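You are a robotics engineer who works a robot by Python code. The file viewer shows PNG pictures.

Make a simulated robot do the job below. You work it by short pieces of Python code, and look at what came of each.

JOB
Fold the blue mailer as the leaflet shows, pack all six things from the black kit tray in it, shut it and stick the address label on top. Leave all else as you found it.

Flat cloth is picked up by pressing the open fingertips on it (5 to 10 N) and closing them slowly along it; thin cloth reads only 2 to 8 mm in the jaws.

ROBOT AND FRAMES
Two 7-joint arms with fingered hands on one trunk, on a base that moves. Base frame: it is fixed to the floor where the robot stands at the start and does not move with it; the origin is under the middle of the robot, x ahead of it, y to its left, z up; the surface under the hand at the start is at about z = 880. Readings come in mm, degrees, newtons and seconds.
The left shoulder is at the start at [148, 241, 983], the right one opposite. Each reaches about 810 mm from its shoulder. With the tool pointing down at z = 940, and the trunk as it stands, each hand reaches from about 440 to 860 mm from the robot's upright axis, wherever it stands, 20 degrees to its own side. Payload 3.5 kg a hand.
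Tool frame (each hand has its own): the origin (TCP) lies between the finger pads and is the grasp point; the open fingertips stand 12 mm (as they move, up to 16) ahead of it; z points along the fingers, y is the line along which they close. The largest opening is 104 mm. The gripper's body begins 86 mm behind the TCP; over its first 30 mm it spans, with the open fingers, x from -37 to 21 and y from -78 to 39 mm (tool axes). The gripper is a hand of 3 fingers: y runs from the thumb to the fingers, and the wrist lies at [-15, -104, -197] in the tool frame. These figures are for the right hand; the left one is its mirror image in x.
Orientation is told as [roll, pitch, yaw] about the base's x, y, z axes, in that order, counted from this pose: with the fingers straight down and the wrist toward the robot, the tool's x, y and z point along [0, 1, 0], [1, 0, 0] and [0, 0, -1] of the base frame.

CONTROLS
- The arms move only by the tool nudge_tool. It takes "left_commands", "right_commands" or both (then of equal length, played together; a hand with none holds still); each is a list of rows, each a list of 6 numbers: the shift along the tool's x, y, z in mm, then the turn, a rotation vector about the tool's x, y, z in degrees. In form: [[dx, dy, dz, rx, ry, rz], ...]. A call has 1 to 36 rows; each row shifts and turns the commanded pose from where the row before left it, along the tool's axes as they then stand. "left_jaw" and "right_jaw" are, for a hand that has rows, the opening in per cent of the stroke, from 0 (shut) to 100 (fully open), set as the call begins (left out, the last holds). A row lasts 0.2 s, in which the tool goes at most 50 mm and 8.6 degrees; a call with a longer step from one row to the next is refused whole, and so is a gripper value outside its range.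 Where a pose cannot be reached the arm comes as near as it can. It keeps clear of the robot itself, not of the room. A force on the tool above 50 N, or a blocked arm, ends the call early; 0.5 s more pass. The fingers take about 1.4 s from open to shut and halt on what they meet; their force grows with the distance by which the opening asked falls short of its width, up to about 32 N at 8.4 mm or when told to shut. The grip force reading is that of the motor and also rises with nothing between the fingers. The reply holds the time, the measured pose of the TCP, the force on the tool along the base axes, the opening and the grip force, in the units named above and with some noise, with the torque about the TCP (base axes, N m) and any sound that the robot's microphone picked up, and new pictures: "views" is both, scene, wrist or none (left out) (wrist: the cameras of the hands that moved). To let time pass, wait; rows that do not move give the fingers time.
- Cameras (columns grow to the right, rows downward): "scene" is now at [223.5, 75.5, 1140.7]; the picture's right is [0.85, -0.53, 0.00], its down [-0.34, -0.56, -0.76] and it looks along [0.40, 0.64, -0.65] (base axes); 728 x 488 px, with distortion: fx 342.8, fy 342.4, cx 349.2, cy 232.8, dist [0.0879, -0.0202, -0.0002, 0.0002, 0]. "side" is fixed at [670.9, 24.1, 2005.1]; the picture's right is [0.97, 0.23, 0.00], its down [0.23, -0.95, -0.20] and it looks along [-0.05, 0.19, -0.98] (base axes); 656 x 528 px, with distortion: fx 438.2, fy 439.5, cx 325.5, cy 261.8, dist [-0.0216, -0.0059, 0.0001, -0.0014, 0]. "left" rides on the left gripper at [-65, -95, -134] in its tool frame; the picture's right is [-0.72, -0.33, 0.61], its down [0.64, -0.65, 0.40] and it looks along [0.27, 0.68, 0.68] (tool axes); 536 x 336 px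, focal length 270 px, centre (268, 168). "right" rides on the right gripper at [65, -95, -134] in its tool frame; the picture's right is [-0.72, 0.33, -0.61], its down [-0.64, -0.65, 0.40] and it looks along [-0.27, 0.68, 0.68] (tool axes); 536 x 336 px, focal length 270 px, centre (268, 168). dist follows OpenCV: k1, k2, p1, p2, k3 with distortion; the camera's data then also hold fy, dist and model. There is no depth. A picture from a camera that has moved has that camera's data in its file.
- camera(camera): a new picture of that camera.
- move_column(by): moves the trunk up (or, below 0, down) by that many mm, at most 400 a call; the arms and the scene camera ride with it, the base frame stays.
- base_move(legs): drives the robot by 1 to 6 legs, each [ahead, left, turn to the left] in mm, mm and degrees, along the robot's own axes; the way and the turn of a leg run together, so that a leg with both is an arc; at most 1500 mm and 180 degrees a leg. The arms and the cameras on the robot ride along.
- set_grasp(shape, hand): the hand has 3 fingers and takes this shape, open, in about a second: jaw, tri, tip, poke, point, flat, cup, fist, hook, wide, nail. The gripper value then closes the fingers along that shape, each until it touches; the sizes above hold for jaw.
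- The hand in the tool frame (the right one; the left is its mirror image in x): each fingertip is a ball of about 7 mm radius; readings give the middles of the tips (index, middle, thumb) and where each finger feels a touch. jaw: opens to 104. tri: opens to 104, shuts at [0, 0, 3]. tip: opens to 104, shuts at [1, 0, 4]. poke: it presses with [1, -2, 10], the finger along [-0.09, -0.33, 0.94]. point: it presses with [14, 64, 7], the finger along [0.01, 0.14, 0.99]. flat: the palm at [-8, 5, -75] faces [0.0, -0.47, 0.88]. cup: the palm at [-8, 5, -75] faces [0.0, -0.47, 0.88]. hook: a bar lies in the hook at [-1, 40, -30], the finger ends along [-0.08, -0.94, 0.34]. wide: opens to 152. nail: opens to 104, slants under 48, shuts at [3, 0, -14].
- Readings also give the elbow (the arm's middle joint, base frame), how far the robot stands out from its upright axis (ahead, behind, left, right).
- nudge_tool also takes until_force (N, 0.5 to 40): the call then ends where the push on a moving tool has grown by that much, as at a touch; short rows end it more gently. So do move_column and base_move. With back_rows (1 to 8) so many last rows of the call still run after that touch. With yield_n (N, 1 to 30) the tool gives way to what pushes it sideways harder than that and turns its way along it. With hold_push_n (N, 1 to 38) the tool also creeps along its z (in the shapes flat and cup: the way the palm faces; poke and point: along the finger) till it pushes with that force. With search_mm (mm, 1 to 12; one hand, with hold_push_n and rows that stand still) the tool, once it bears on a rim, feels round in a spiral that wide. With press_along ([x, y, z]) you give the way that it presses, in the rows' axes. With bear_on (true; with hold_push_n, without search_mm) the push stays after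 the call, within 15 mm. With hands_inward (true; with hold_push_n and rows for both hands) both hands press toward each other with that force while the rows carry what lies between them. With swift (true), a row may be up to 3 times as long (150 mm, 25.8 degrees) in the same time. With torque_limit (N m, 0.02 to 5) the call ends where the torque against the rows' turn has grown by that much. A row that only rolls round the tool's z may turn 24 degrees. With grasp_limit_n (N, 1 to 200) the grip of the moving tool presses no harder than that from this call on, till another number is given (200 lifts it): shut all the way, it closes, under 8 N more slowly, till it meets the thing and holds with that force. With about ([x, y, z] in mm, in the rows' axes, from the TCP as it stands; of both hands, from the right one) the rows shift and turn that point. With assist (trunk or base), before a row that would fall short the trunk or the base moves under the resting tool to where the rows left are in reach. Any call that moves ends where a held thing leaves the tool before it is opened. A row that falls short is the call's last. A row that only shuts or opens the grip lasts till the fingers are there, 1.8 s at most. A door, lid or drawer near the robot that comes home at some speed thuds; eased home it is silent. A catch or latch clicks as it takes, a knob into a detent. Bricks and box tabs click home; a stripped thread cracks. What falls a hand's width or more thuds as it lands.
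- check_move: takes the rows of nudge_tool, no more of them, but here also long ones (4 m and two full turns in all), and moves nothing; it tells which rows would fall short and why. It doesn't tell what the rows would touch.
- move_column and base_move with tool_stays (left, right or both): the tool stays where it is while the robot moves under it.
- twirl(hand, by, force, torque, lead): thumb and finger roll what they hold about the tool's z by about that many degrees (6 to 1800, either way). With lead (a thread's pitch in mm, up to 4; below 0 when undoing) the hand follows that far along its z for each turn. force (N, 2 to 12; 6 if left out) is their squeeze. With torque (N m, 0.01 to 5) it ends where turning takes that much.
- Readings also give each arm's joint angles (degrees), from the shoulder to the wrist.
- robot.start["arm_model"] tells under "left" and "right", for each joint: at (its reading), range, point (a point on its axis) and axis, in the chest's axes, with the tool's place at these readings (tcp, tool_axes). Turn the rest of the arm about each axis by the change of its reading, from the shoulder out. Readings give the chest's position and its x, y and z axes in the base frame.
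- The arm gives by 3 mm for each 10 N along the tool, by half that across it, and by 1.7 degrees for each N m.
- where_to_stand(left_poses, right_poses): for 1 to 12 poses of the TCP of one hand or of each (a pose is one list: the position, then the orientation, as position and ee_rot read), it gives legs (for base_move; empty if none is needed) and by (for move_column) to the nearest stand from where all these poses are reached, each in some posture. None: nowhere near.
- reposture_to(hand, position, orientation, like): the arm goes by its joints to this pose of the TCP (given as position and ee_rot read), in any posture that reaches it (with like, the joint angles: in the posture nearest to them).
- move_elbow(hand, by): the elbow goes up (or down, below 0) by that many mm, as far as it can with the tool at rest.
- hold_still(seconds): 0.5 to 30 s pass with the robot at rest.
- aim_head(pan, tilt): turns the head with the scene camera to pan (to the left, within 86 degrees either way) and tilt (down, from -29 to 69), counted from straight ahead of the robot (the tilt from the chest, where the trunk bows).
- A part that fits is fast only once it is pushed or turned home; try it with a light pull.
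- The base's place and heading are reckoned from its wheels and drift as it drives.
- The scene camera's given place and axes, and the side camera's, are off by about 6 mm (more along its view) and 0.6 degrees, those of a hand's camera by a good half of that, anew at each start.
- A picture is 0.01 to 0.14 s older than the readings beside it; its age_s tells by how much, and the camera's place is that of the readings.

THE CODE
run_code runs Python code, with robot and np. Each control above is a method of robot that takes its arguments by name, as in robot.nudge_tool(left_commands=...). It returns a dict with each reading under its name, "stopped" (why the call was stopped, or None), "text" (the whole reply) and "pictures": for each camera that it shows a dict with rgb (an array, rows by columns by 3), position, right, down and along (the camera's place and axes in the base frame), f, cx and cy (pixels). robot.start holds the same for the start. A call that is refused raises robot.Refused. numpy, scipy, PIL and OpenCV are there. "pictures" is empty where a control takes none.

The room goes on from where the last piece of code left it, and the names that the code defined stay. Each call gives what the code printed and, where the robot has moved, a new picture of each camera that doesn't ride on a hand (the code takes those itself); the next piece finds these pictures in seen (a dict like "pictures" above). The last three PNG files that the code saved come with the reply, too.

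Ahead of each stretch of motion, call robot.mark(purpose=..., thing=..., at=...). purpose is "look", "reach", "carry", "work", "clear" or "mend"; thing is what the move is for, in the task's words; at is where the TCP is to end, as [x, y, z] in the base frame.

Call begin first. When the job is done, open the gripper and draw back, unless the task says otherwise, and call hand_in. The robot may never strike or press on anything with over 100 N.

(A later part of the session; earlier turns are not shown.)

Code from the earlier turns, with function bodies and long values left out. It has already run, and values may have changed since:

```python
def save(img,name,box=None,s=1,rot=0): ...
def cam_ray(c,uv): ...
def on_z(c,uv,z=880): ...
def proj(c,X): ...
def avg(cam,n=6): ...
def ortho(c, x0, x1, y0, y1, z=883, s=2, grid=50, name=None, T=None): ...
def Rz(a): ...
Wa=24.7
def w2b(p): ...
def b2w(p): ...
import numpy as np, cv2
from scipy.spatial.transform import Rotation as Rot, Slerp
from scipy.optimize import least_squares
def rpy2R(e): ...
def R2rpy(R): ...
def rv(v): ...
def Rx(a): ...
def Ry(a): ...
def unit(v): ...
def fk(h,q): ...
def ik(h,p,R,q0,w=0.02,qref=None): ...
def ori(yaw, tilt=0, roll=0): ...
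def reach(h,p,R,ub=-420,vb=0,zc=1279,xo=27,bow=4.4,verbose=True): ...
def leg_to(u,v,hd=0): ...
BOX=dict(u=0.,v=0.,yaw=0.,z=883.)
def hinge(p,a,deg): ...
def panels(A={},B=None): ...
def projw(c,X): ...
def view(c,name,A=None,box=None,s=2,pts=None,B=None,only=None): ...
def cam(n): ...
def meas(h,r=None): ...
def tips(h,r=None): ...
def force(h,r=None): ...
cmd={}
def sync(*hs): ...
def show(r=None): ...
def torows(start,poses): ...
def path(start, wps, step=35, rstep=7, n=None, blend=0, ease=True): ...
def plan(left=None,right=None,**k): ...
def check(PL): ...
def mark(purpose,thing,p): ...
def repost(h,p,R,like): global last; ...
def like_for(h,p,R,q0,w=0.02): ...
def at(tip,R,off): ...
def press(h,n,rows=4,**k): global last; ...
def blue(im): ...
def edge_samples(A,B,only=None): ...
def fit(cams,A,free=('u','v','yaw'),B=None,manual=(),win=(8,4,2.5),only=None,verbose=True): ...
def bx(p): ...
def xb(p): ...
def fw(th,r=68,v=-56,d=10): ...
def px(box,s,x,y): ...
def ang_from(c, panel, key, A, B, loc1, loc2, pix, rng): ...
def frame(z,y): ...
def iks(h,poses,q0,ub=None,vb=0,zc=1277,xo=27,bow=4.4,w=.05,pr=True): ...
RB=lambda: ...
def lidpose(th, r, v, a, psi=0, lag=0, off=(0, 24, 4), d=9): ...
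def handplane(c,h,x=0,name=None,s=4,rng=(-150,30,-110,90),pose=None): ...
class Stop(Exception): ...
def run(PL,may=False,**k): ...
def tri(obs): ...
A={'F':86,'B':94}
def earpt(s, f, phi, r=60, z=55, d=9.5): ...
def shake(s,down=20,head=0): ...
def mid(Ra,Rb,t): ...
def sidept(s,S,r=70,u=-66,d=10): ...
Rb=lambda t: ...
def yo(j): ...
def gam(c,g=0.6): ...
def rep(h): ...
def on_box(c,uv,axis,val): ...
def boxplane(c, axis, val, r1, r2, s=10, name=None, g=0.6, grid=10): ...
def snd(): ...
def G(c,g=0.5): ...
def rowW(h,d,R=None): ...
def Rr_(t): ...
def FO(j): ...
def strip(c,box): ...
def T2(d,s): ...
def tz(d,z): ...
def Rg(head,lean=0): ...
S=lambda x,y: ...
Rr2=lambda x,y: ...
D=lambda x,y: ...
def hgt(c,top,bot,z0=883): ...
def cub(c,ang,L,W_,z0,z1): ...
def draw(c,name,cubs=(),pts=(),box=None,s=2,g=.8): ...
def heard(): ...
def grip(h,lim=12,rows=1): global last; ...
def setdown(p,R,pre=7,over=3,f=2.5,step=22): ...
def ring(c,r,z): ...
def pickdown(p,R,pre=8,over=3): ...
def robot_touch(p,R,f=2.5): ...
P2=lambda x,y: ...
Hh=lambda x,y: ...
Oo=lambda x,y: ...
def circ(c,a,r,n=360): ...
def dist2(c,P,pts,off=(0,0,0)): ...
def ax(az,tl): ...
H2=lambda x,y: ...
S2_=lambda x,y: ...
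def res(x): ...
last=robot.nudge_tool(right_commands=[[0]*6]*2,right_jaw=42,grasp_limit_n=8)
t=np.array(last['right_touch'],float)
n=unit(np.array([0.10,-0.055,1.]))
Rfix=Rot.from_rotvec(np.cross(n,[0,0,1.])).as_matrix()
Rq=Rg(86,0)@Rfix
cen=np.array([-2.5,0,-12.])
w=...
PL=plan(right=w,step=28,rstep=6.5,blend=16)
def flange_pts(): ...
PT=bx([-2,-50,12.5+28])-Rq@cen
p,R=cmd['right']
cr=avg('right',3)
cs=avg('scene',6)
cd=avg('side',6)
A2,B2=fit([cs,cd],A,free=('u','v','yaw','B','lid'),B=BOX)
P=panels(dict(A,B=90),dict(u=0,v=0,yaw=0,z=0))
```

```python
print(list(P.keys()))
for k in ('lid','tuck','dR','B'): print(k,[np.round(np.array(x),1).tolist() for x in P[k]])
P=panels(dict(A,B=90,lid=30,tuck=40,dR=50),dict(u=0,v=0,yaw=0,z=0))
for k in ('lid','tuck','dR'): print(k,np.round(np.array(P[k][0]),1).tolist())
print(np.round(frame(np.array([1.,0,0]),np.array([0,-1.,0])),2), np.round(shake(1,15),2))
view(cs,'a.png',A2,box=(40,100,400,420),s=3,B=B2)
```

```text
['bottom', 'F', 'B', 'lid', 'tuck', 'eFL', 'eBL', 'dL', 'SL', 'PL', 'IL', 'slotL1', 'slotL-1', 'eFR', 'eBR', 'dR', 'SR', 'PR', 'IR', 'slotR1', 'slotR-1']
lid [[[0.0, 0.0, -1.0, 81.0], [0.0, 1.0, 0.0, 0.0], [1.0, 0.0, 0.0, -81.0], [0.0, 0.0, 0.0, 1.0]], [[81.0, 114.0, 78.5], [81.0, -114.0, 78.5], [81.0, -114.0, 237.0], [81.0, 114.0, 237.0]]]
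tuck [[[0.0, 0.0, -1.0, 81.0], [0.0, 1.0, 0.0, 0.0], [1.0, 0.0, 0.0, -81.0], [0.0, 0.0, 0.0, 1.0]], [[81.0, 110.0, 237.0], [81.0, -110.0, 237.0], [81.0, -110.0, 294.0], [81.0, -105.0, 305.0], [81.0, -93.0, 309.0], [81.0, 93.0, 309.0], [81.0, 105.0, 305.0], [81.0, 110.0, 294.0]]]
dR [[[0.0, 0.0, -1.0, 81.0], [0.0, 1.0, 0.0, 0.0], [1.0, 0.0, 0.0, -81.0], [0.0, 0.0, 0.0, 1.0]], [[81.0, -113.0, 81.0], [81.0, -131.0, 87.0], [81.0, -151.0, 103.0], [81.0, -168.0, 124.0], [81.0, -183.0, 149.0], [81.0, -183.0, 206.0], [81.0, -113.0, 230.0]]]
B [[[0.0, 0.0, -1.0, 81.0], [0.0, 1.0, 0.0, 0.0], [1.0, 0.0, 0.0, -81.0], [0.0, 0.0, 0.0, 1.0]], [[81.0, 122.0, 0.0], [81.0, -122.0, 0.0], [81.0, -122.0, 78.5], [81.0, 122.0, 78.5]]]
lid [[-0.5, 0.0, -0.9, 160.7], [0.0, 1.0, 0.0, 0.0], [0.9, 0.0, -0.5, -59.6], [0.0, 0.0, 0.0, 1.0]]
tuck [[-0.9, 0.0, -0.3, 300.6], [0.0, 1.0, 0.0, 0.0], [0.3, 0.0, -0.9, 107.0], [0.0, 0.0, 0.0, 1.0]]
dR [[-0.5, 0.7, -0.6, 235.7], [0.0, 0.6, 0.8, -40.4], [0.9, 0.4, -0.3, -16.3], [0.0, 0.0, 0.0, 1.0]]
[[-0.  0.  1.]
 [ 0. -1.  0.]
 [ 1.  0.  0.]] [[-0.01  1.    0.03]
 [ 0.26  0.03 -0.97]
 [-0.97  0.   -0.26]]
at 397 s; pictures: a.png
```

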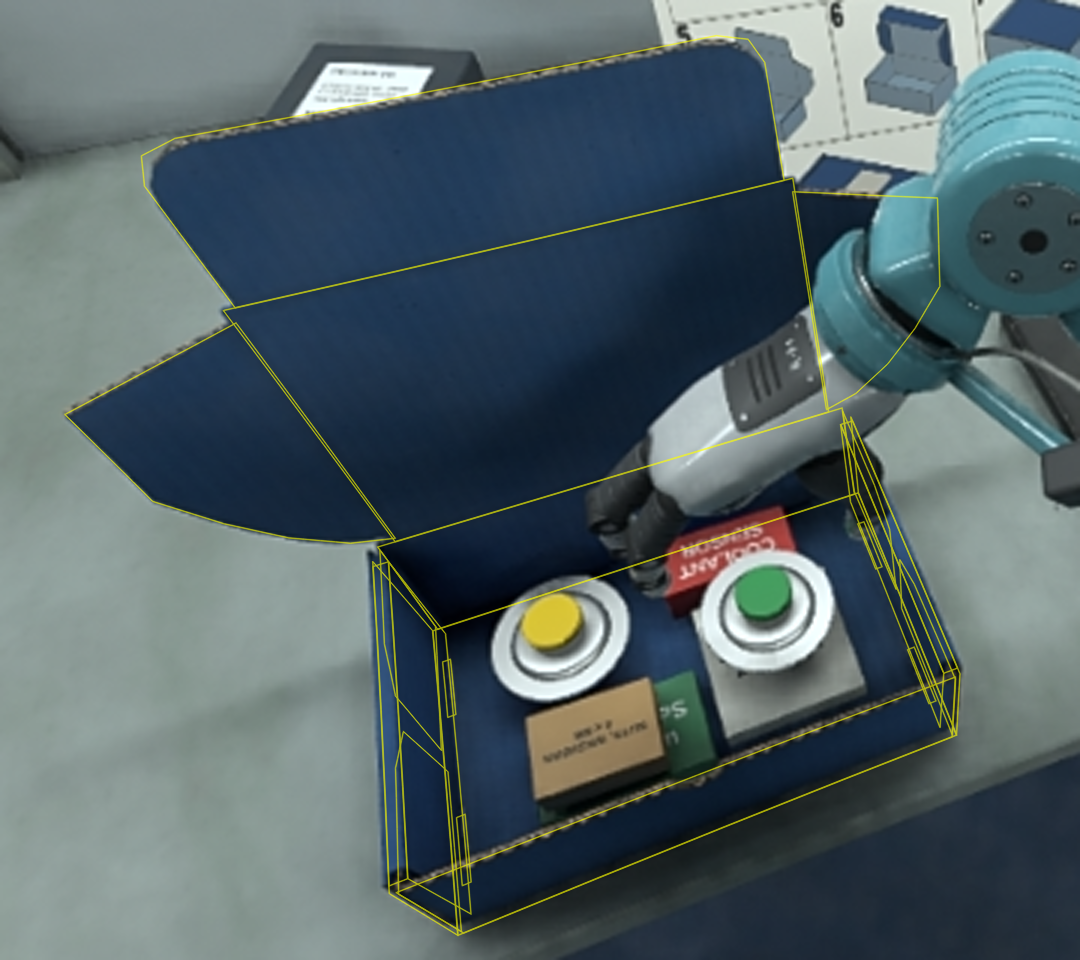

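```python
BOX.update(u=-4.,v=-214.5,yaw=1.5); A.update(B=85.5,lid=0)
HH=np.array([81+78.5*np.cos(np.radians(85.5)),0,78.5*np.sin(np.radians(85.5))])
def lp(s,v,d,a=94.5):
    t=np.radians(a); return bx(HH+s*np.array([-np.cos(t),0,np.sin(t)])+d*np.array([-np.sin(t),0,-np.cos(t)])+[0,v,0])
def fp(sg,th,r=56,s=92,o=10.5,a=94.5):
    t=np.radians(th); return lp(s,sg*(113+r*np.cos(t)+o*np.sin(t)),r*np.sin(t)-o*np.cos(t),a)
def tp(ta,r=52,v=-25,o=10.5,a=94.5):
    t=np.radians(ta); return lp(158.5+r*np.cos(t)+o*np.sin(t),v,r*np.sin(t)-o*np.cos(t),a)
c45=np.sqrt(.5)
RLs=RB()@frame(np.array([c45,-c45,0]),np.array([c45,c45,0])); print(np.round(RLs,2))
Rs=shake(-1,15); Rsl=shake(1,15)
IXr=lambda j:np.array([3.,yo(j),4]); IXl=lambda j:np.array([-3.,yo(j),4])
sync('left','right')
wl=[(bx([-5,170,175]),mid(cmd['left'][1],RLs,.6)),at(lp(108,40,40),RLs,IXl(10)),at(lp(108,15,8.5),RLs,IXl(10))]
Rr0=cmd['right'][1]
wr=[(bx([-12,-130,160]),mid(Rr0,Rs,.3)),(bx([15,-235,172]),mid(Rr0,Rs,.75)),at(lp(92,-222,-20),Rs,IXr(45)),at(fp(-1,0,o=18),Rs,IXr(45))]
RTk=RB()@ori(10,15,35)
print('left'); iks('left',wl+[at(lp(92,222,-20),Rsl,IXl(45)),at(fp(1,0),Rsl,IXl(45)),at(fp(1,125),Rsl,IXl(45))],[40,60,-50,120,-20,20,80],ub=-380,vb=-235)
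print('right'); iks('right',wr+[at(fp(-1,125),Rs,IXr(45)),at(lp(200,-175,35),mid(Rs,RTk,.6),IXr(45)),at(tp(0,o=18),RTk,IXr(45)),at(tp(60),RTk,IXr(45)),at(tp(112),RTk,IXr(45))],last['right_joint angles'],ub=-380,vb=-235)
PL=plan(left=wl,right=wr,step=30,rstep=7.5,blend=20); check(PL)
```

```text
[[ 0.    0.69  0.73]
 [ 0.    0.73 -0.69]
 [-1.    0.    0.  ]]
left
[-33  46   2 140  -7  -8  96] 0.1 elbow [-437  222 1091] wrist [-192   88 1080]
[-24 -13 -21 130 -24 -15  92] 0.1 elbow [-448  -75 1007] wrist [-176 -119 1054]
[-18 -18 -21 123 -26 -15  91] 0.0 elbow [-416  -99 1003] wrist [-144 -143 1052]
[ 10  18  24 103  86 -78  20] 0.2 elbow [-282  108  995] wrist [ -36  206 1087]
[  7  13  20 111  80 -74  24] 0.0 elbow [-294   81  985] wrist [ -44  153 1087]
[ -5   3  13 129  69 -71  30] 0.0 elbow [-354   30  974] wrist [-104   72 1092]
right
[  23   32  -13  123 -100   83  167] 0.0 elbow [-222 -628 1038] wrist [ -19 -512 1192]
[  5  61  -9 111 -56  46 170] 0.2 elbow [-304 -738 1127] wrist [ -37 -655 1125]
[ 25  66 -41 104 -31  24 170] 0.2 elbow [-263 -744 1153] wrist [ -14 -636 1086]
[ 37  65 -56 109 -30  13 170] 0.1 elbow [-239 -738 1156] wrist [ -17 -583 1087]
[ 42  65 -72 128 -26  -9 163] 0.1 elbow [-232 -736 1159] wrist [ -89 -506 1092]
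[ 70  81 -68 136  65 -27  81] 0.5 elbow [-262 -769 1254] wrist [ -76 -560 1256]
[ 83  40 -74 127  40 -64  98] 0.1 elbow [ -87 -647 1232] wrist [ -39 -377 1291]
[ 80  41 -75 140  35 -73 106] 0.0 elbow [ -93 -653 1221] wrist [ -98 -378 1278]
[ 73  42 -79 142  24 -72 108] 1.1 elbow [-104 -655 1192] wrist [-113 -379 1235]
check(19 rows): every row is in reach
at 397 s; pictures: scene, side
```

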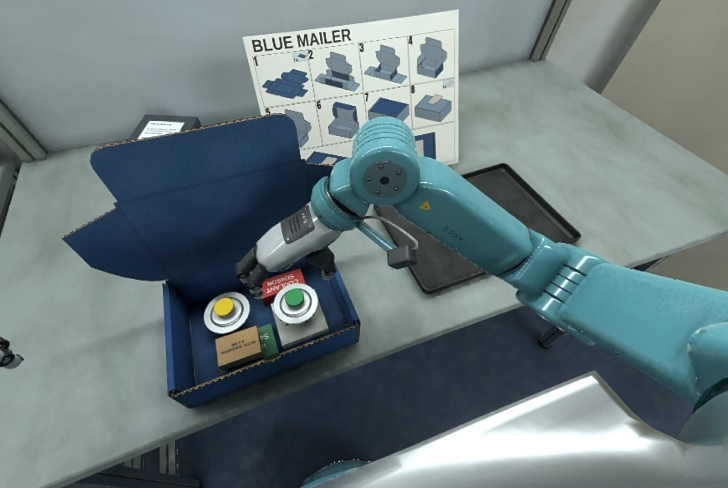

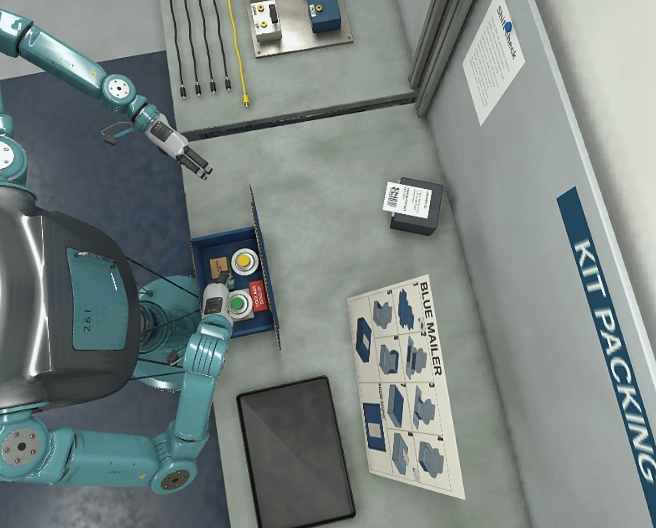

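```python
R0t=RB()@Ry(4.5)@frame(np.array([0,c45,-c45]),np.array([1.,0,0]))
def Rtk(ph): return RB()@Ry(-ph)@RB().T@R0t
def tkpose(ta): 
    ph=8+ta*0.72; R=Rtk(ph); return (tp(ta,r=54,v=-50,o=1.5)-R[:,2]*3.5+R[:,0]*1.5,R)
p0,Rk0=tkpose(0)
wr=[(bx([-8,-120,190]),mid(Rr0,Rk0,.35)),(bx([42,-165,275]),mid(Rr0,Rk0,.8)),(p0-Rk0[:,2]*85+[-8,0,-12],Rk0),(p0-Rk0[:,2]*45,Rk0)]
def Rfl(sg,ph,down=25): return Rz(sg*ph)@shake(sg,down)
def flpose(sg,th):
    R=Rfl(sg,12+th*0.4); return (fp(sg,th,r=56,s=97,o=1.5)-R[:,2]*3.5+R[:,0]*(-sg)*1.5,R)
pL,RL=flpose(1,0); print(np.round(RL,2))
wl=[(bx([20,270,185]),mid(cmd['left'][1],RL,.6)),(pL-RL[:,2]*55,RL)]
print('right'); iks('right',wr+[tkpose(t) for t in (0,40,80,110)]+[flpose(-1,t) for t in (0,30,60)],last['right_joint angles'],ub=-380,vb=-235)
print('left'); iks('left',wl+[flpose(1,t) for t in (0,30,60)],last['left_joint angles'],ub=-380,vb=-235)
PL=plan(left=wl,right=wr+[tkpose(t) for t in (0,30,60,85,110)],step=45,rstep=8.5,blend=10); check(PL)
```

```text
[[-0.1   0.97  0.21]
 [ 0.41  0.23 -0.88]
 [-0.91  0.   -0.42]]
right
[  26    9   -3  131 -121  109  170] 0.1 elbow [-198 -519 1008] wrist [ -42 -483 1238]
[  30  -21   25  133 -146  113  170] 60.8 elbow [-184 -379 1030] wrist [ -59 -527 1231]
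[  51  -21   27  113 -154  113  170] 108.9 elbow [-108 -380 1097] wrist [  32 -523 1292]
[  51  -21   25  108 -154  113  170] 109.9 elbow [-107 -379 1099] wrist [  53 -508 1288]
[  43  -21   20  108 -149  106  170] 113.4 elbow [-135 -376 1069] wrist [  53 -483 1247]
[   9  -21    1  135 -142   72  170] 42.1 elbow [-283 -368  997] wrist [ -81 -436 1177]
[  -8  -19   -4  134 -120   48  138] 0.1 elbow [-368 -376  992] wrist [-117 -419 1108]
[ -9 -21   3 117 -79  55  87] 0.1 elbow [-370 -369  994] wrist [ -96 -419 1020]
[  33  -21   48  105 -137  104  170] 65.9 elbow [-179 -387 1030] wrist [  -1 -594 1091]
[  -3  -21   25  122 -115   63  170] 85.6 elbow [-346 -379  989] wrist [-108 -521 1033]
[ -23  -21    6  129 -114   33  170] 86.2 elbow [-440 -370 1012] wrist [-172 -450 1023]
left
[ 57  99 -81 125   7  13 111] 0.1 elbow [-348  308 1292] wrist [-117  214 1163]
[ 55  86 -74 122  20  -2 129] 0.2 elbow [-291  304 1251] wrist [ -69  164 1154]
[ 45  76 -66 123  10 -11 135] 0.1 elbow [-260  292 1209] wrist [ -57  115 1131]
[ 33  77 -60 137 -11 -34 155] 0.1 elbow [-275  293 1201] wrist [-115   74 1133]
[ 27  67 -60 142 -21 -55 156] 16.4 elbow [-266  273 1151] wrist [-146   22 1119]
check(26 rows): right hand would fall short: row 7, 8, 9, 10, 11, 12, 13 (row 7: joint 6, 7 at its end (1 is at the shoulder); short by 18.0 mm and 7.0 degrees; another posture of the arm reaches the last pose; with assist the robot looks for a place from which the rows are in reach)
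at 397 s; pictures: scene, side
```

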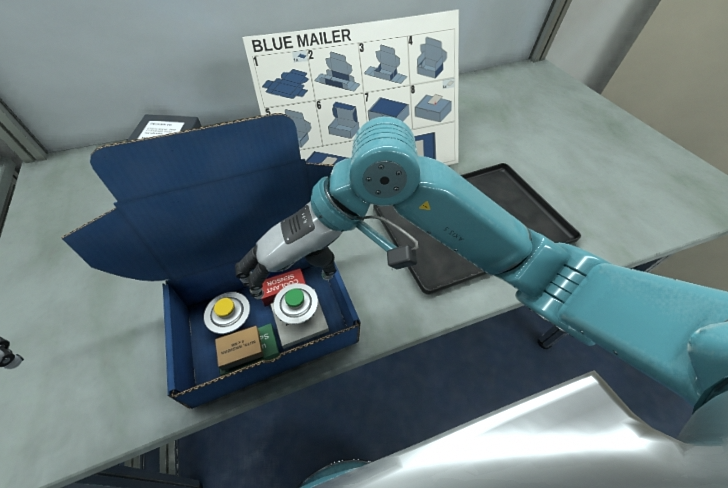

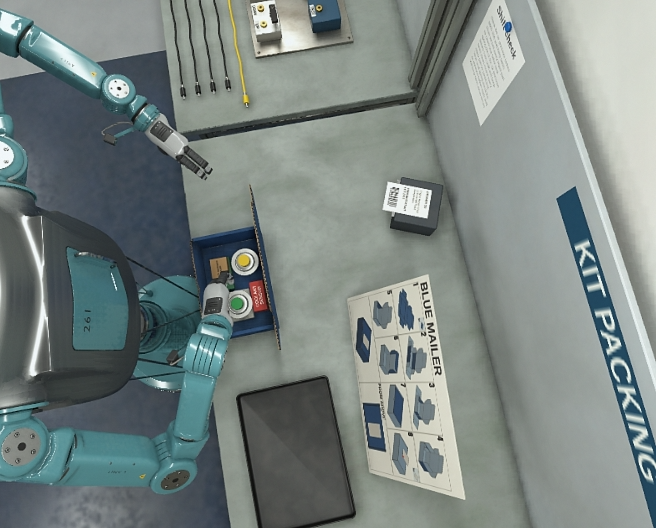

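```python
def R0tk(sg,side=45): return RB()@Ry(4.5)@frame(np.array([0,-sg*np.sin(np.radians(side)),-np.cos(np.radians(side))]),np.array([1.,0,0]))
def tkpose(ta,sg=1,side=50,v=50):
    ph=10+ta*0.70; R=RB()@Ry(-ph)@RB().T@R0tk(sg,side); return (tp(ta,r=54,v=sg*v,o=1.5)-R[:,2]*3.5-R[:,0]*1.5*sg,R)
p0,Rk0=tkpose(0); Rl0=cmd['left'][1]
wl=[(bx([35,215,265]),mid(Rl0,Rk0,.7)),(p0-Rk0[:,2]*85+[-3,0,-10],Rk0),(p0-Rk0[:,2]*45,Rk0)]
pR,RR=flpose(-1,0)
wr=[(bx([-12,-130,160]),mid(Rr0,RR,.3)),(bx([15,-235,178]),mid(Rr0,RR,.75)),(pR-RR[:,2]*55,RR)]
print('left'); iks('left',wl+[tkpose(t) for t in (0,40,80,110)]+[flpose(1,t) for t in (0,30,60)],last['left_joint angles'],ub=-380,vb=-235)
print('right'); iks('right',wr+[flpose(-1,t) for t in (0,30,60)],last['right_joint angles'],ub=-380,vb=-235)
PL=plan(left=wl+[tkpose(t) for t in (0,30,60,85,110)],step=45,rstep=8.5,blend=10); check(PL)
PL=plan(right=wr+[flpose(-1,t) for t in (0,30,60)]+[at(fp(-1,125),Rfl(-1,15),IXr(40))],step=45,rstep=8.5,blend=10); check(PL)
```

```text
left
[  3 114 -16 133  20   5 117] 0.2 elbow [-303  284 1390] wrist [ -90  155 1263]
[-23 128  24 127  36  -6 139] 0.1 elbow [-220  235 1437] wrist [ -30   63 1326]
[-34 129  35 127  32 -13 142] 0.0 elbow [-189  230 1418] wrist [ -23   32 1310]
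[-48 131  46 126  24 -21 148] 0.0 elbow [-152  218 1392] wrist [ -20   -2 1282]
[-64 125  48 141 -26 -49 158] 0.1 elbow [-150  241 1327] wrist [ -93   -4 1206]
[-64 145  20 136 -62 -87 166] 14.7 elbow [ -88  170 1344] wrist [-112    6 1118]
[-64 145  15 129 -77 -89 160] 59.4 elbow [ -89  172 1342] wrist [ -90   35 1098]
[-64 106  41 126 -13 -15 170] 24.2 elbow [-229  290 1293] wrist [ -57  111 1163]
[-64 104  37 139 -12 -36 170] 23.6 elbow [-241  294 1288] wrist [-111   79 1163]
[-64 109  39 142  -5 -46 170] 49.5 elbow [-220  286 1296] wrist [-117   56 1174]
right
[  21   30  -11  128 -107   83  170] 0.0 elbow [-233 -622 1030] wrist [ -39 -507 1196]
[  7  83 -24 123 -50  17 170] 0.3 elbow [-305 -773 1226] wrist [ -75 -632 1152]
[ 73  79 -93 122   5  -6 145] 0.9 elbow [-253 -766 1243] wrist [ -50 -596 1153]
[ 66  70 -88 121  -1 -15 149] 0.1 elbow [-216 -748 1214] wrist [ -40 -547 1131]
[ 58  70 -85 135 -12 -39 158] 0.1 elbow [-226 -749 1201] wrist [-100 -508 1133]
[ 52  60 -85 142 -18 -66 159] 7.6 elbow [-203 -724 1161] wrist [-140 -453 1128]
check(22 rows): left hand would fall short: row 19, 20, 21, 22 (row 19: joint 1, 2 at its end (1 is at the shoulder); short by 8.0 mm and 5.0 degrees; another posture of the arm reaches the last pose; with assist the robot looks for a place from which the rows are in reach)
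check(23 rows): right hand would fall short: row 11, 12, 13, 14, 15, 16, 17, 18, 19, 20, 21, 22 (row 11: joint 6, 7 at its end (1 is at the shoulder); short by 8.0 mm and 4.0 degrees; another posture of the arm reaches the last pose; with assist the robot looks for a place from which the rows are in reach)
at 397 s; pictures: scene, side
```

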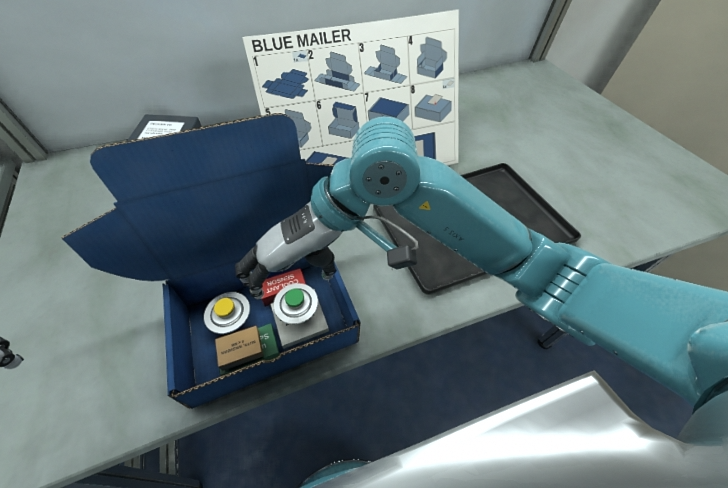

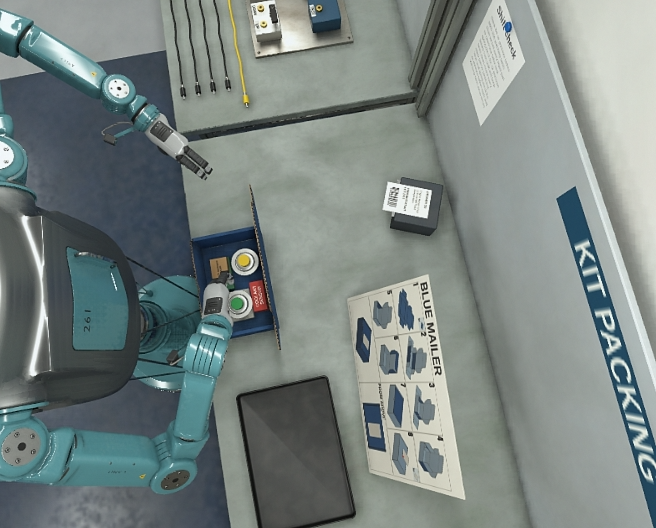

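```python
LIM={h:np.array(robot.start['arm_model'][h]['range'],float) for h in ('left','right')}
print(LIM['left'].tolist())
def ik2(h,p,R,q0,C,CRw,wc=.004,wl=1.0):
    lo,hi=LIM[h].T; pm=CRw.T@(np.array(p)-C); Rm=CRw.T@R; m=(lo+hi)/2; hr=(hi-lo)/2
    def f(q):
        P,Q,pts=fk(h,q)
        return np.r_[(P-pm),3*np.degrees(Rot.from_matrix(Q@Rm.T).as_rotvec()),wc*(q-q0),wl*((q-m)/hr)**3,.004*(q[1]-35)]
    s=least_squares(f,np.clip(q0,lo+1,hi-1),bounds=(lo+.5,hi-.5)); return s.x,np.linalg.norm(s.fun[:6])
def seq(h,poses,q0,ub=-380,vb=-235,zc=1277,xo=27,bow=4.4,pr=True):
    C=np.array([ub+xo,vb,zc]); CRw=Ry(bow); q=np.array(q0,float); out=[]
    for p,R in poses:
        q,e=ik2(h,p,R,q,C,CRw); pts=fk(h,q)[2]@CRw.T+C; out.append(q)
        if pr: print(np.round(q).astype(int),round(e,1),'elbow',np.round(pts[3]).astype(int),'wrist',np.round(pts[5]).astype(int))
    return out
def closepose(a,sg=1,ta=105,head=0):
    t=lp(158.5+52*np.cos(np.radians(ta))+10.5,0,52*np.sin(np.radians(ta))+3,a); f=lp(120,0,-11,a); y=unit(f-t)
    tl=np.degrees(np.arcsin(y[2])); R=RB()@ori(0,tl,-sg*25); return ((t+f)/2-R[:,2]*3.5,R)
for ub,zc in ((-380,1277),(-450,1277),(-450,1380),(-380,1400)):
    print('==',ub,zc)
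    seq('left',[tkpose(t) for t in (0,40,80,110)]+[flpose(1,t) for t in (0,30,60)]+[at(fp(1,125),Rfl(1,15),IXl(40))]+[closepose(a) for a in (60,27,0)],[20,30,-20,110,60,-50,30],ub=ub,zc=zc)
```

```text
[[-66.0, 170.0], [-23.0, 147.0], [-147.0, 147.0], [2.0, 144.0], [-164.0, 164.0], [-115.0, 115.0], [-172.0, 172.0]]
== -380 1277
[ 50  41 -34 126  53 -66  78] 0.0 elbow [-147  192 1126] wrist [ -20   -2 1282]
[ 24  40 -26 141  23 -46  68] 0.0 elbow [-230  191 1059] wrist [ -93   -4 1206]
[  0  33 -23 134   2  -7  50] 0.0 elbow [-325  161 1016] wrist [-116   -5 1100]
[ -1  29 -25 117   1  26  33] 0.0 elbow [-333  140 1004] wrist [ -94   -4 1019]
[  6  55 -13 123  60 -30  69] 0.0 elbow [-301  250 1100] wrist [ -58  115 1131]
[ -7  36   0 137  35 -46  79] 0.0 elbow [-352  181 1030] wrist [-115   74 1133]
[ -7  40 -16 143  -2 -50 112] 10.0 elbow [-353  194 1039] wrist [-151   20 1124]
[ -5  41 -17 143  22 -43  90] 0.0 elbow [-344  198 1042] wrist [-145   21 1126]
[ 73  34 -77 140  36 -90 107] 0.0 elbow [ -84  152 1185] wrist [-115 -120 1244]
[ -1  18 -65 139 -56 -75  77] 0.0 elbow [-348   73  981] wrist [-250 -162 1097]
[  -5   15  -70  105 -102  -76  119] 0.0 elbow [-371   57  979] wrist [-281 -206  940]
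== -450 1277
[ 56  35 -36 109  56 -62  67] 0.0 elbow [-188  165 1134] wrist [ -20   -2 1282]
[ 34  37 -30 125  31 -41  61] 0.0 elbow [-259  175 1070] wrist [ -93   -4 1206]
[ 14  32 -27 121  13  -5  45] 0.0 elbow [-332  155 1022] wrist [-116   -5 1100]
[ 14  29 -30 104   9  27  31] 0.0 elbow [-335  138 1012] wrist [ -94   -4 1019]
[ 24  50 -24 107  68 -32  60] 0.0 elbow [-310  229 1094] wrist [ -58  115 1131]
[  9  36  -8 123  37 -46  78] 0.0 elbow [-354  177 1031] wrist [-115   74 1133]
[  4  23 -11 133  10 -57  90] 0.0 elbow [-377  120  996] wrist [-158   14 1135]
[  8  33 -17 130  33 -47  79] 0.0 elbow [-360  164 1021] wrist [-145   21 1126]
[ 70  33 -70 126  38 -82  94] 0.0 elbow [-156  148 1172] wrist [-115 -120 1244]
[ 11  17 -59 132 -43 -75  78] 0.0 elbow [-355   71  984] wrist [-250 -162 1097]
[  4  13 -66 101 -93 -72 119] 0.0 elbow [-393   48  976] wrist [-281 -206  940]
== -450 1380
[ 39  31 -31 106  49 -54  57] 0.0 elbow [-231  146 1173] wrist [ -20   -2 1282]
[ 20  32 -29 116  30 -26  48] 0.0 elbow [-310  155 1132] wrist [ -93   -4 1206]
[ 10  31 -33 105  19  15  33] 0.0 elbow [-351  146 1115] wrist [-116   -5 1100]
[ 16  27 -40  82  14  48  24] 0.0 elbow [-325  124 1111] wrist [ -94   -4 1019]
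[ 19  44 -29  94  83 -22  34] 0.0 elbow [-321  204 1165] wrist [ -58  115 1131]
[  2  28 -10 109  42 -31  60] 0.0 elbow [-385  144 1110] wrist [-115   74 1133]
[ -5  17 -10 119   8 -35  83] 0.0 elbow [-423   91 1088] wrist [-158   14 1135]
[  2  34 -24 115  30 -26  73] 0.0 elbow [-386  162 1120] wrist [-145   21 1126]
[ 41  28 -58 120  19 -77  79] 0.0 elbow [-224  125 1165] wrist [-115 -120 1244]
[  5  20 -59 115 -54 -60  96] 0.0 elbow [-384   83 1086] wrist [-250 -162 1097]
[  8   8 -71  72 -97 -78 141] 0.0 elbow [-374   20 1077] wrist [-281 -206  940]
== -380 1400
[ 25  33 -27 121  42 -56  61] 0.0 elbow [-216  159 1165] wrist [ -20   -2 1282]
[  4  34 -25 128  21 -24  50] 0.0 elbow [-308  162 1141] wrist [ -93   -4 1206]
[ -4  31 -29 113  13  18  32] 0.0 elbow [-349  147 1131] wrist [-116   -5 1100]
[  3  28 -37  91  10  50  20] 0.0 elbow [-315  131 1123] wrist [ -94   -4 1019]
[ 15  58 -43 105  60  -3  64] 0.0 elbow [-281  252 1230] wrist [ -58  115 1131]
[-12  34 -10 118  33 -22  70] 0.0 elbow [-377  172 1149] wrist [-115   74 1133]
[-20  17  -9 126   3 -28  84] 0.0 elbow [-426   92 1123] wrist [-158   14 1135]
[-12  35 -23 122  20 -20  78] 0.0 elbow [-379  171 1149] wrist [-145   21 1126]
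[ 24  26 -53 131   7 -82  74] 0.0 elbow [-223  115 1138] wrist [-115 -120 1244]
[ -5  21 -63 116 -67 -61 103] 0.0 elbow [-367   92 1110] wrist [-250 -162 1097]
[   1    7  -73   70 -103  -84  145] 0.0 elbow [-345   18 1096] wrist [-281 -206  940]
at 397 s; pictures: none, as the robot has not moved
```

```python
def chest(): return b2w(last['chest position']),Rz(-Wa)@np.array(last['chest axes']).T
def jpath(h,q0,q1,n=8):
    C,CR=chest()
    for t in np.linspace(0,1,n+1):
        P,Q,pts=fk(h,np.array(q0)*(1-t)+np.array(q1)*t); P=CR@P+C; Q=CR@Q; pts=pts@CR.T+C
        camp=P+Q@np.array([65 if h=='right' else -65,-100,-140])
        print(round(t,2),'tcp',np.round(P).astype(int),'knuckle',np.round(P+Q@[0,55,-35]).astype(int),'cam',np.round(camp).astype(int),'elbow',np.round(pts[3]).astype(int))
def flpose(sg,th):
    R=Rfl(sg,10+th*0.33); return (fp(sg,th,r=56,s=97,o=1.5)-R[:,2]*3.5+R[:,0]*(-sg)*1.5,R)
C,CR=chest()
p0,Rk0=tkpose(0)
LS=(np.array([55,-10,1225.]),Rk0); qL,e=ik2('left',*LS,np.array([50,41,-34,126,53,-66,78.]),C,CR); print(np.round(qL),e)
jpath('left',last['left_joint angles'],qL)
pR,RR=flpose(-1,0)
R1=(np.array([-5,-470,1040.]),Rg(75,10)); q1,e=ik2('right',*R1,np.array(last['right_joint angles']),C,CR,wc=.02); print(np.round(q1),e)
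RSb=(pR-RR[:,2]*95+[-15,0,-10],RR); qR,e=ik2('right',*RSb,np.array([6,55,-13,123,60,-30,69.]),C,CR); print(np.round(qR),e,np.round(RSb[0]))
jpath('right',q1,qR)
```

```text
[ 30.  65.  -1. 127.  87. -61.  59.] 0.0039048043777461738
0.0 tcp [ -39   60 1023] knuckle [ -15   35 1078] cam [-191  120 1107] elbow [-368  307 1302]
0.12 tcp [  16   52 1060] knuckle [  41   34 1118] cam [-147   96 1131] elbow [-344  309 1293]
0.25 tcp [  59   44 1095] knuckle [  84   35 1154] cam [-110   73 1161] elbow [-323  309 1282]
0.38 tcp [  89   36 1126] knuckle [ 116   36 1185] cam [ -81   53 1193] elbow [-304  308 1268]
0.5 tcp [ 106   28 1151] knuckle [ 136   38 1207] cam [ -61   38 1228] elbow [-288  305 1253]
0.62 tcp [ 111   19 1171] knuckle [ 146   37 1223] cam [ -48   29 1263] elbow [-276  300 1236]
0.75 tcp [ 103    8 1189] knuckle [ 144   33 1234] cam [ -44   29 1296] elbow [-266  295 1217]
0.88 tcp [  85   -2 1206] knuckle [ 131   26 1242] cam [ -48   36 1327] elbow [-260  288 1198]
1.0 tcp [  55  -10 1225] knuckle [ 107   18 1253] cam [ -60   52 1355] elbow [-258  281 1178]
[  17.   51.   -4.  129. -100.   84.  144.] 0.013420151070495148
[ -2.  50.   8. 121.  84. -44.  44.] 0.001786347323738156 [  69. -469. 1091.]
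0.0 tcp [  -5 -470 1040] knuckle [   3 -417 1077] cam [-117 -550 1162] elbow [-259 -706 1099]
0.12 tcp [ -19 -400 1097] knuckle [ -23 -367 1153] cam [-117 -541 1163] elbow [-267 -706 1096]
0.25 tcp [ -18 -371 1179] knuckle [ -26 -365 1244] cam [-115 -527 1173] elbow [-275 -706 1093]
0.38 tcp [  10 -387 1254] knuckle [   3 -405 1316] cam [-107 -516 1194] elbow [-282 -706 1091]
0.5 tcp [  58 -434 1289] knuckle [  55 -468 1344] cam [ -90 -516 1218] elbow [-290 -706 1090]
0.62 tcp [ 108 -483 1271] knuckle [ 112 -527 1319] cam [ -66 -525 1233] elbow [-298 -707 1088]
0.75 tcp [ 135 -509 1211] knuckle [ 151 -558 1251] cam [ -45 -538 1232] elbow [-306 -707 1087]
0.88 tcp [ 123 -501 1139] knuckle [ 155 -550 1168] cam [ -36 -546 1220] elbow [-314 -707 1086]
1.0 tcp [  69 -469 1091] knuckle [ 118 -508 1106] cam [ -45 -552 1209] elbow [-322 -707 1086]
at 397 s; pictures: none, as the robot has not moved
```

```python
def fkW(h,q):
    C,CR=chest(); P,Q,_=fk(h,np.array(q,float)); return CR@P+C,CR@Q
for q in ([-5,52,-8,118,-60,14,150],[-8,52,-12,115,-40,12,135],[0,55,-20,112,-30,12,140]):
    P,Q=fkW('right',q); print(q,np.round(P),np.round(Q,2).T.tolist())
qm=[-8,52,-12,112,-40,12,135]; Pm,Qm=fkW('right',qm)
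wr=[(bx([-15,-130,140]),mid(Rr0,Qm,.25)),(Pm,Qm)]
PL=plan(right=wr,step=28,rstep=7.5,blend=20); check(PL)
jpath('right',qm,qR)
```

```text
[-5, 52, -8, 118, -60, 14, 150] [  72. -434. 1060.] [[-0.47, 0.59, 0.66], [0.81, -0.0, 0.58], [0.34, 0.81, -0.48]]
[-8, 52, -12, 115, -40, 12, 135] [  58. -433. 1021.] [[-0.36, 0.52, 0.77], [0.88, -0.08, 0.47], [0.31, 0.85, -0.43]]
[0, 55, -20, 112, -30, 12, 140] [  71. -423. 1030.] [[-0.26, 0.38, 0.89], [0.94, -0.12, 0.32], [0.23, 0.92, -0.33]]
check(15 rows): every row is in reach
0.0 tcp [  66 -450 1003] knuckle [ 103 -484 1043] cam [ -89 -520 1073] elbow [-343 -708 1088]
0.12 tcp [  95 -475 1034] knuckle [ 126 -517 1073] cam [ -71 -526 1094] elbow [-340 -708 1088]
0.25 tcp [ 117 -500 1054] knuckle [ 142 -548 1090] cam [ -54 -533 1114] elbow [-338 -708 1087]
0.38 tcp [ 130 -521 1063] knuckle [ 153 -572 1096] cam [ -39 -540 1132] elbow [-335 -708 1087]
0.5 tcp [ 135 -531 1064] knuckle [ 159 -584 1094] cam [ -28 -546 1147] elbow [-332 -708 1087]
0.62 tcp [ 132 -530 1063] knuckle [ 159 -583 1089] cam [ -22 -550 1161] elbow [-330 -707 1086]
0.75 tcp [ 120 -517 1064] knuckle [ 153 -568 1086] cam [ -23 -551 1175] elbow [-327 -707 1086]
0.88 tcp [  99 -495 1073] knuckle [ 140 -542 1091] cam [ -30 -551 1191] elbow [-325 -707 1086]
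1.0 tcp [  69 -469 1091] knuckle [ 118 -508 1106] cam [ -45 -552 1209] elbow [-322 -707 1086]
at 397 s; pictures: scene, side
```

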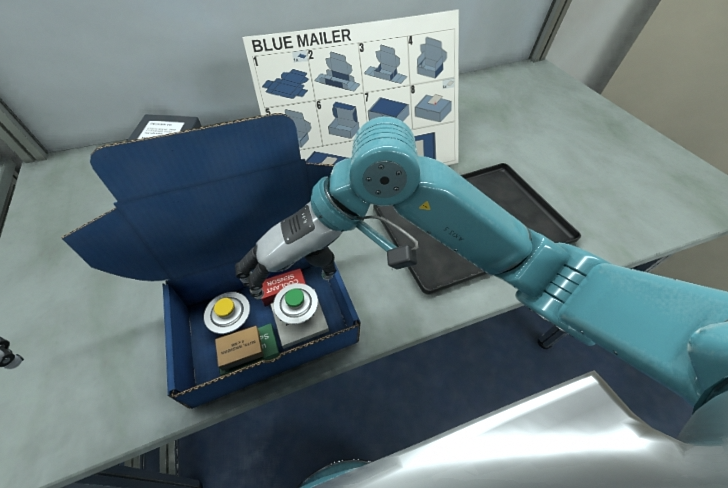

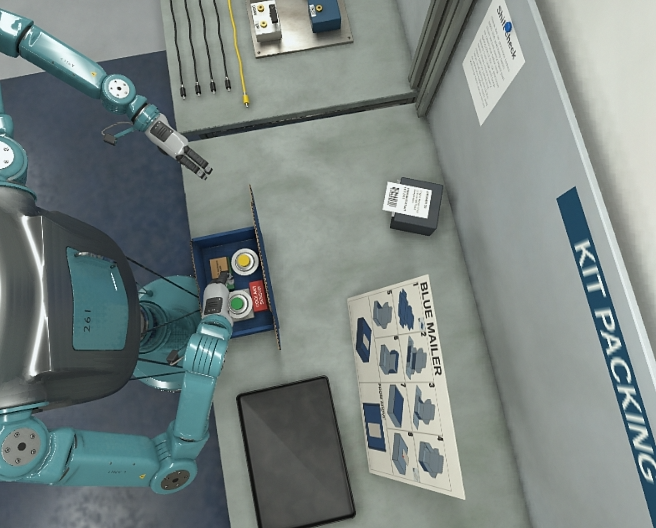

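```python
qm=[-8,59,-10,120,-45,10,138]; Pm,Qm=fkW('right',qm); print(np.round(Pm))
wr=[(bx([-22,-135,145]),mid(Rr0,Qm,.25)),(np.array([5,-445,1045.]),mid(Rr0,Qm,.7)),(Pm,Qm)]
PL=plan(right=wr,step=28,rstep=7.5,blend=20)
mark('reach','right dust flap',RSb[0])
assert check(PL); run(PL,rj=36)
jpath('right',last['right_joint angles'],qR,4)
```

```text
[  56. -438. 1051.]
check(14 rows): every row is in reach
t 399.9 stopped: None
  l [ -39.7   59.7 1021.4] rpy [  0.2 -25.  -45.2] F [-0.3  0.1 -0.6] w 54.0 g 0.1 q [59, 103, -89, 132, -13, 10, 79] tips [[-21, 33, 1033], [-10, 45, 1034], [-61, 82, 1003]]
  r [  56.7 -440.3 1049.8] rpy [ 52.3 -33.3   1.6] F [-0.2 -0.  -0.1] w 35.7 g 0.0 q [-6, 24, 13, 120, -92, 46, 167] tips [[76, -433, 1066], [84, -443, 1054], [35, -439, 1034]]
  > right joints allow a turn about the tool's z of: [0.0, -360.0]
0.0 tcp [  57 -439 1051] knuckle [  92 -465 1099] cam [ -99 -514 1111] elbow [-354 -605 1008]
0.25 tcp [  79 -475 1176] knuckle [  93 -521 1220] cam [ -94 -534 1154] elbow [-345 -634 1023]
0.5 tcp [ 121 -543 1201] knuckle [ 126 -600 1233] cam [ -62 -555 1191] elbow [-337 -660 1041]
0.75 tcp [ 139 -543 1139] knuckle [ 158 -601 1163] cam [ -32 -563 1203] elbow [-329 -685 1062]
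1.0 tcp [  69 -469 1091] knuckle [ 118 -508 1106] cam [ -45 -552 1209] elbow [-322 -707 1086]
at 400 s; pictures: scene, side
```

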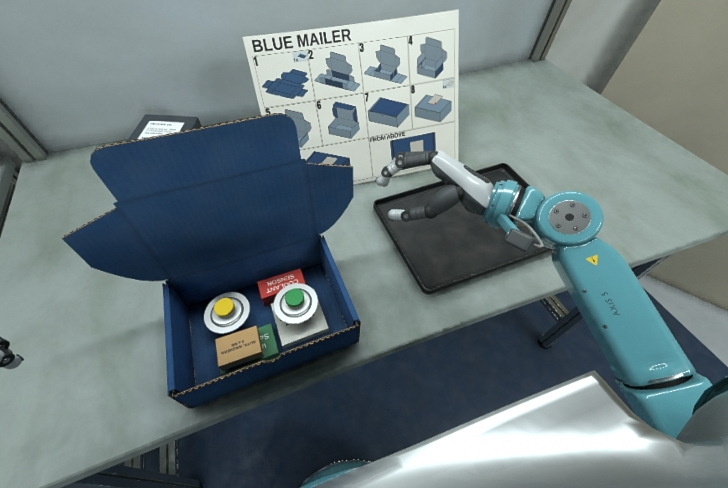

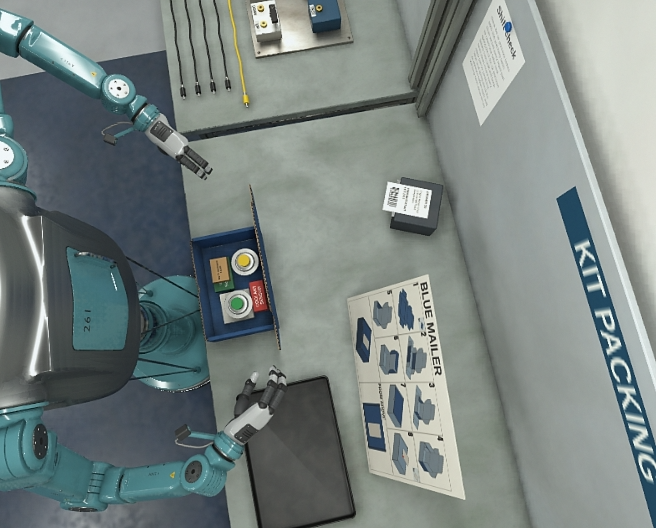

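```python
last=robot.move_elbow(hand='right',by=85); print(last['right_joint angles'])
jpath('right',last['right_joint angles'],qR,4)
repost('right',*RSb,list(map(float,qR)))
C,CR=chest()
LS=(np.array([45,15,1225.]),Rk0); qL,e=ik2('left',*LS,np.array([30,55,-10,126,70,-62,65.]),C,CR)
mark('reach','tuck flap',p0)
repost('left',*LS,list(map(float,qL)))
sync('left','right')
wl=[(p0-Rk0[:,2]*85+[-2,0,-8],Rk0),(p0-Rk0[:,2]*42,Rk0)]
check(plan(left=wl+[tkpose(t) for t in (0,30,60,85,110)],step=45,rstep=8.5,blend=10))
check(plan(right=[flpose(-1,t) for t in (0,30,60)]+[at(fp(-1,125),Rfl(-1,15),IXr(40))],step=45,rstep=8.5,blend=10))
```

```text
[-8.9, 51.4, -3.8, 119.7, -68.7, 17.3, 158.1]
0.0 tcp [  58 -439 1052] knuckle [  93 -465 1100] cam [ -99 -514 1112] elbow [-345 -709 1089]
0.25 tcp [ 106 -486 1122] knuckle [ 127 -530 1165] cam [ -71 -528 1151] elbow [-339 -708 1088]
0.5 tcp [ 136 -534 1123] knuckle [ 153 -587 1157] cam [ -40 -545 1176] elbow [-334 -708 1087]
0.75 tcp [ 127 -527 1090] knuckle [ 156 -580 1114] cam [ -25 -552 1189] elbow [-328 -707 1086]
1.0 tcp [  69 -469 1091] knuckle [ 118 -508 1106] cam [ -45 -552 1209] elbow [-322 -707 1086]
t 404.8 stopped: None
  l [ -39.6   59.8 1021.4] rpy [  0.3 -25.  -45.2] F [ 0.1  0.6 -0.2] w 54.0 g 0.1 q [59, 103, -89, 132, -13, 10, 79] tips [[-21, 33, 1033], [-10, 45, 1034], [-61, 83, 1003]]
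  r [  68.1 -467.4 1091.6] rpy [65.1 -0.  -8.7] F [-0.6 -0.2 -0.4] w 35.3 g 0.1 q [-3, 60, 2, 121, 88, -33, 47] tips [[94, -465, 1096], [92, -472, 1080], [42, -461, 1090]]
t 408.0 stopped: None
  l [  46.1   14.3 1225.2] rpy [-50.   -5.7   1.5] F [-0.1  0.  -0.1] w 54.0 g 0.0 q [8, 85, 12, 126, 102, -42, 50] tips [[80, 9, 1231], [81, 20, 1219], [11, 11, 1219]]
  r [  68.5 -467.7 1091.6] rpy [65.1 -0.  -8.7] F [ 0.3  0.4 -0.5] w 35.3 g 0.1 q [-3, 61, 3, 122, 88, -33, 48] tips [[95, -465, 1096], [93, -472, 1080], [42, -462, 1090]]
check(16 rows): every row is in reach
check(8 rows): every row is in reach
at 408 s; pictures: scene, side
```

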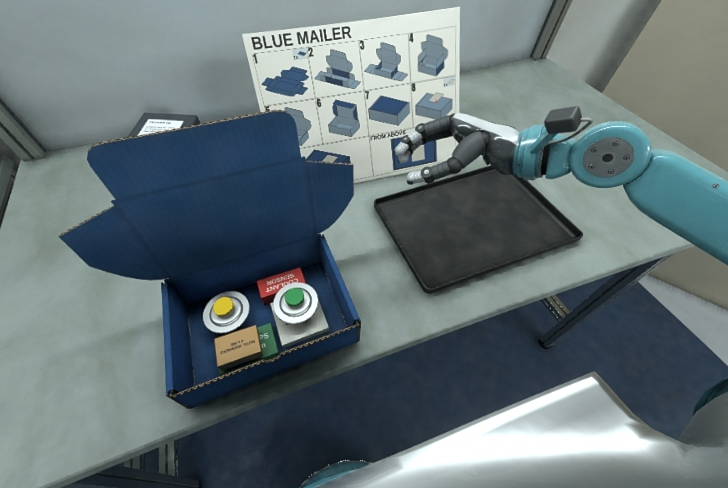

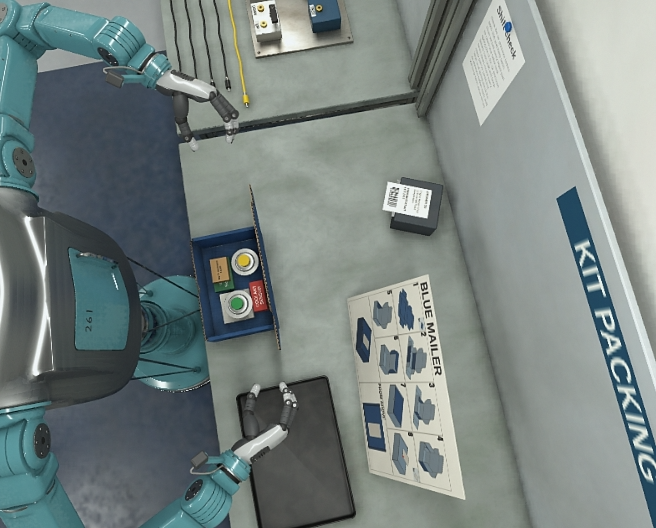

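```python
run(plan(left=wl+[(p0-Rk0[:,2]*8,Rk0)],step=24,blend=15),lj=40)
cl=avg('left',3); cs=avg('scene',3)
view(cl,'a.png',A,s=2,B=BOX,only=['tuck','lid','dL']); view(cs,'b.png',A,box=(30,20,400,300),s=3,B=BOX,only=['tuck','lid'])
rep('left'); print(np.round(xb(tp(0,r=54,v=50,o=1.5))))
```

```text
t 410.4 stopped: None
  l [  97.2 -153.6 1181.2] rpy [-49.8  -5.1   1.5] F [ 1.  -0.3  0.2] w 42.0 g 0.0 q [-32, 147, 24, 126, 156, 19, 28] tips [[125, -160, 1186], [126, -148, 1172], [70, -157, 1177]]
  r [  68.2 -467.6 1091.6] rpy [65.1 -0.  -8.7] F [ 0.6 -0.9  0.1] w 35.3 g 0.1 q [-3, 61, 2, 122, 88, -33, 47] tips [[94, -465, 1096], [92, -472, 1080], [42, -462, 1090]]
  > left joints allow a turn about the tool's z of: [30.0, 0.0]
[[130.0, 51.0, 302.0], [132.0, 63.0, 289.0], [75.0, 56.0, 294.0]] [ 1.  -0.3  0.2] w 42.0 g 0.0 []
[105.  50. 290.]
at 410 s; pictures: scene, side, a.png, b.png
```

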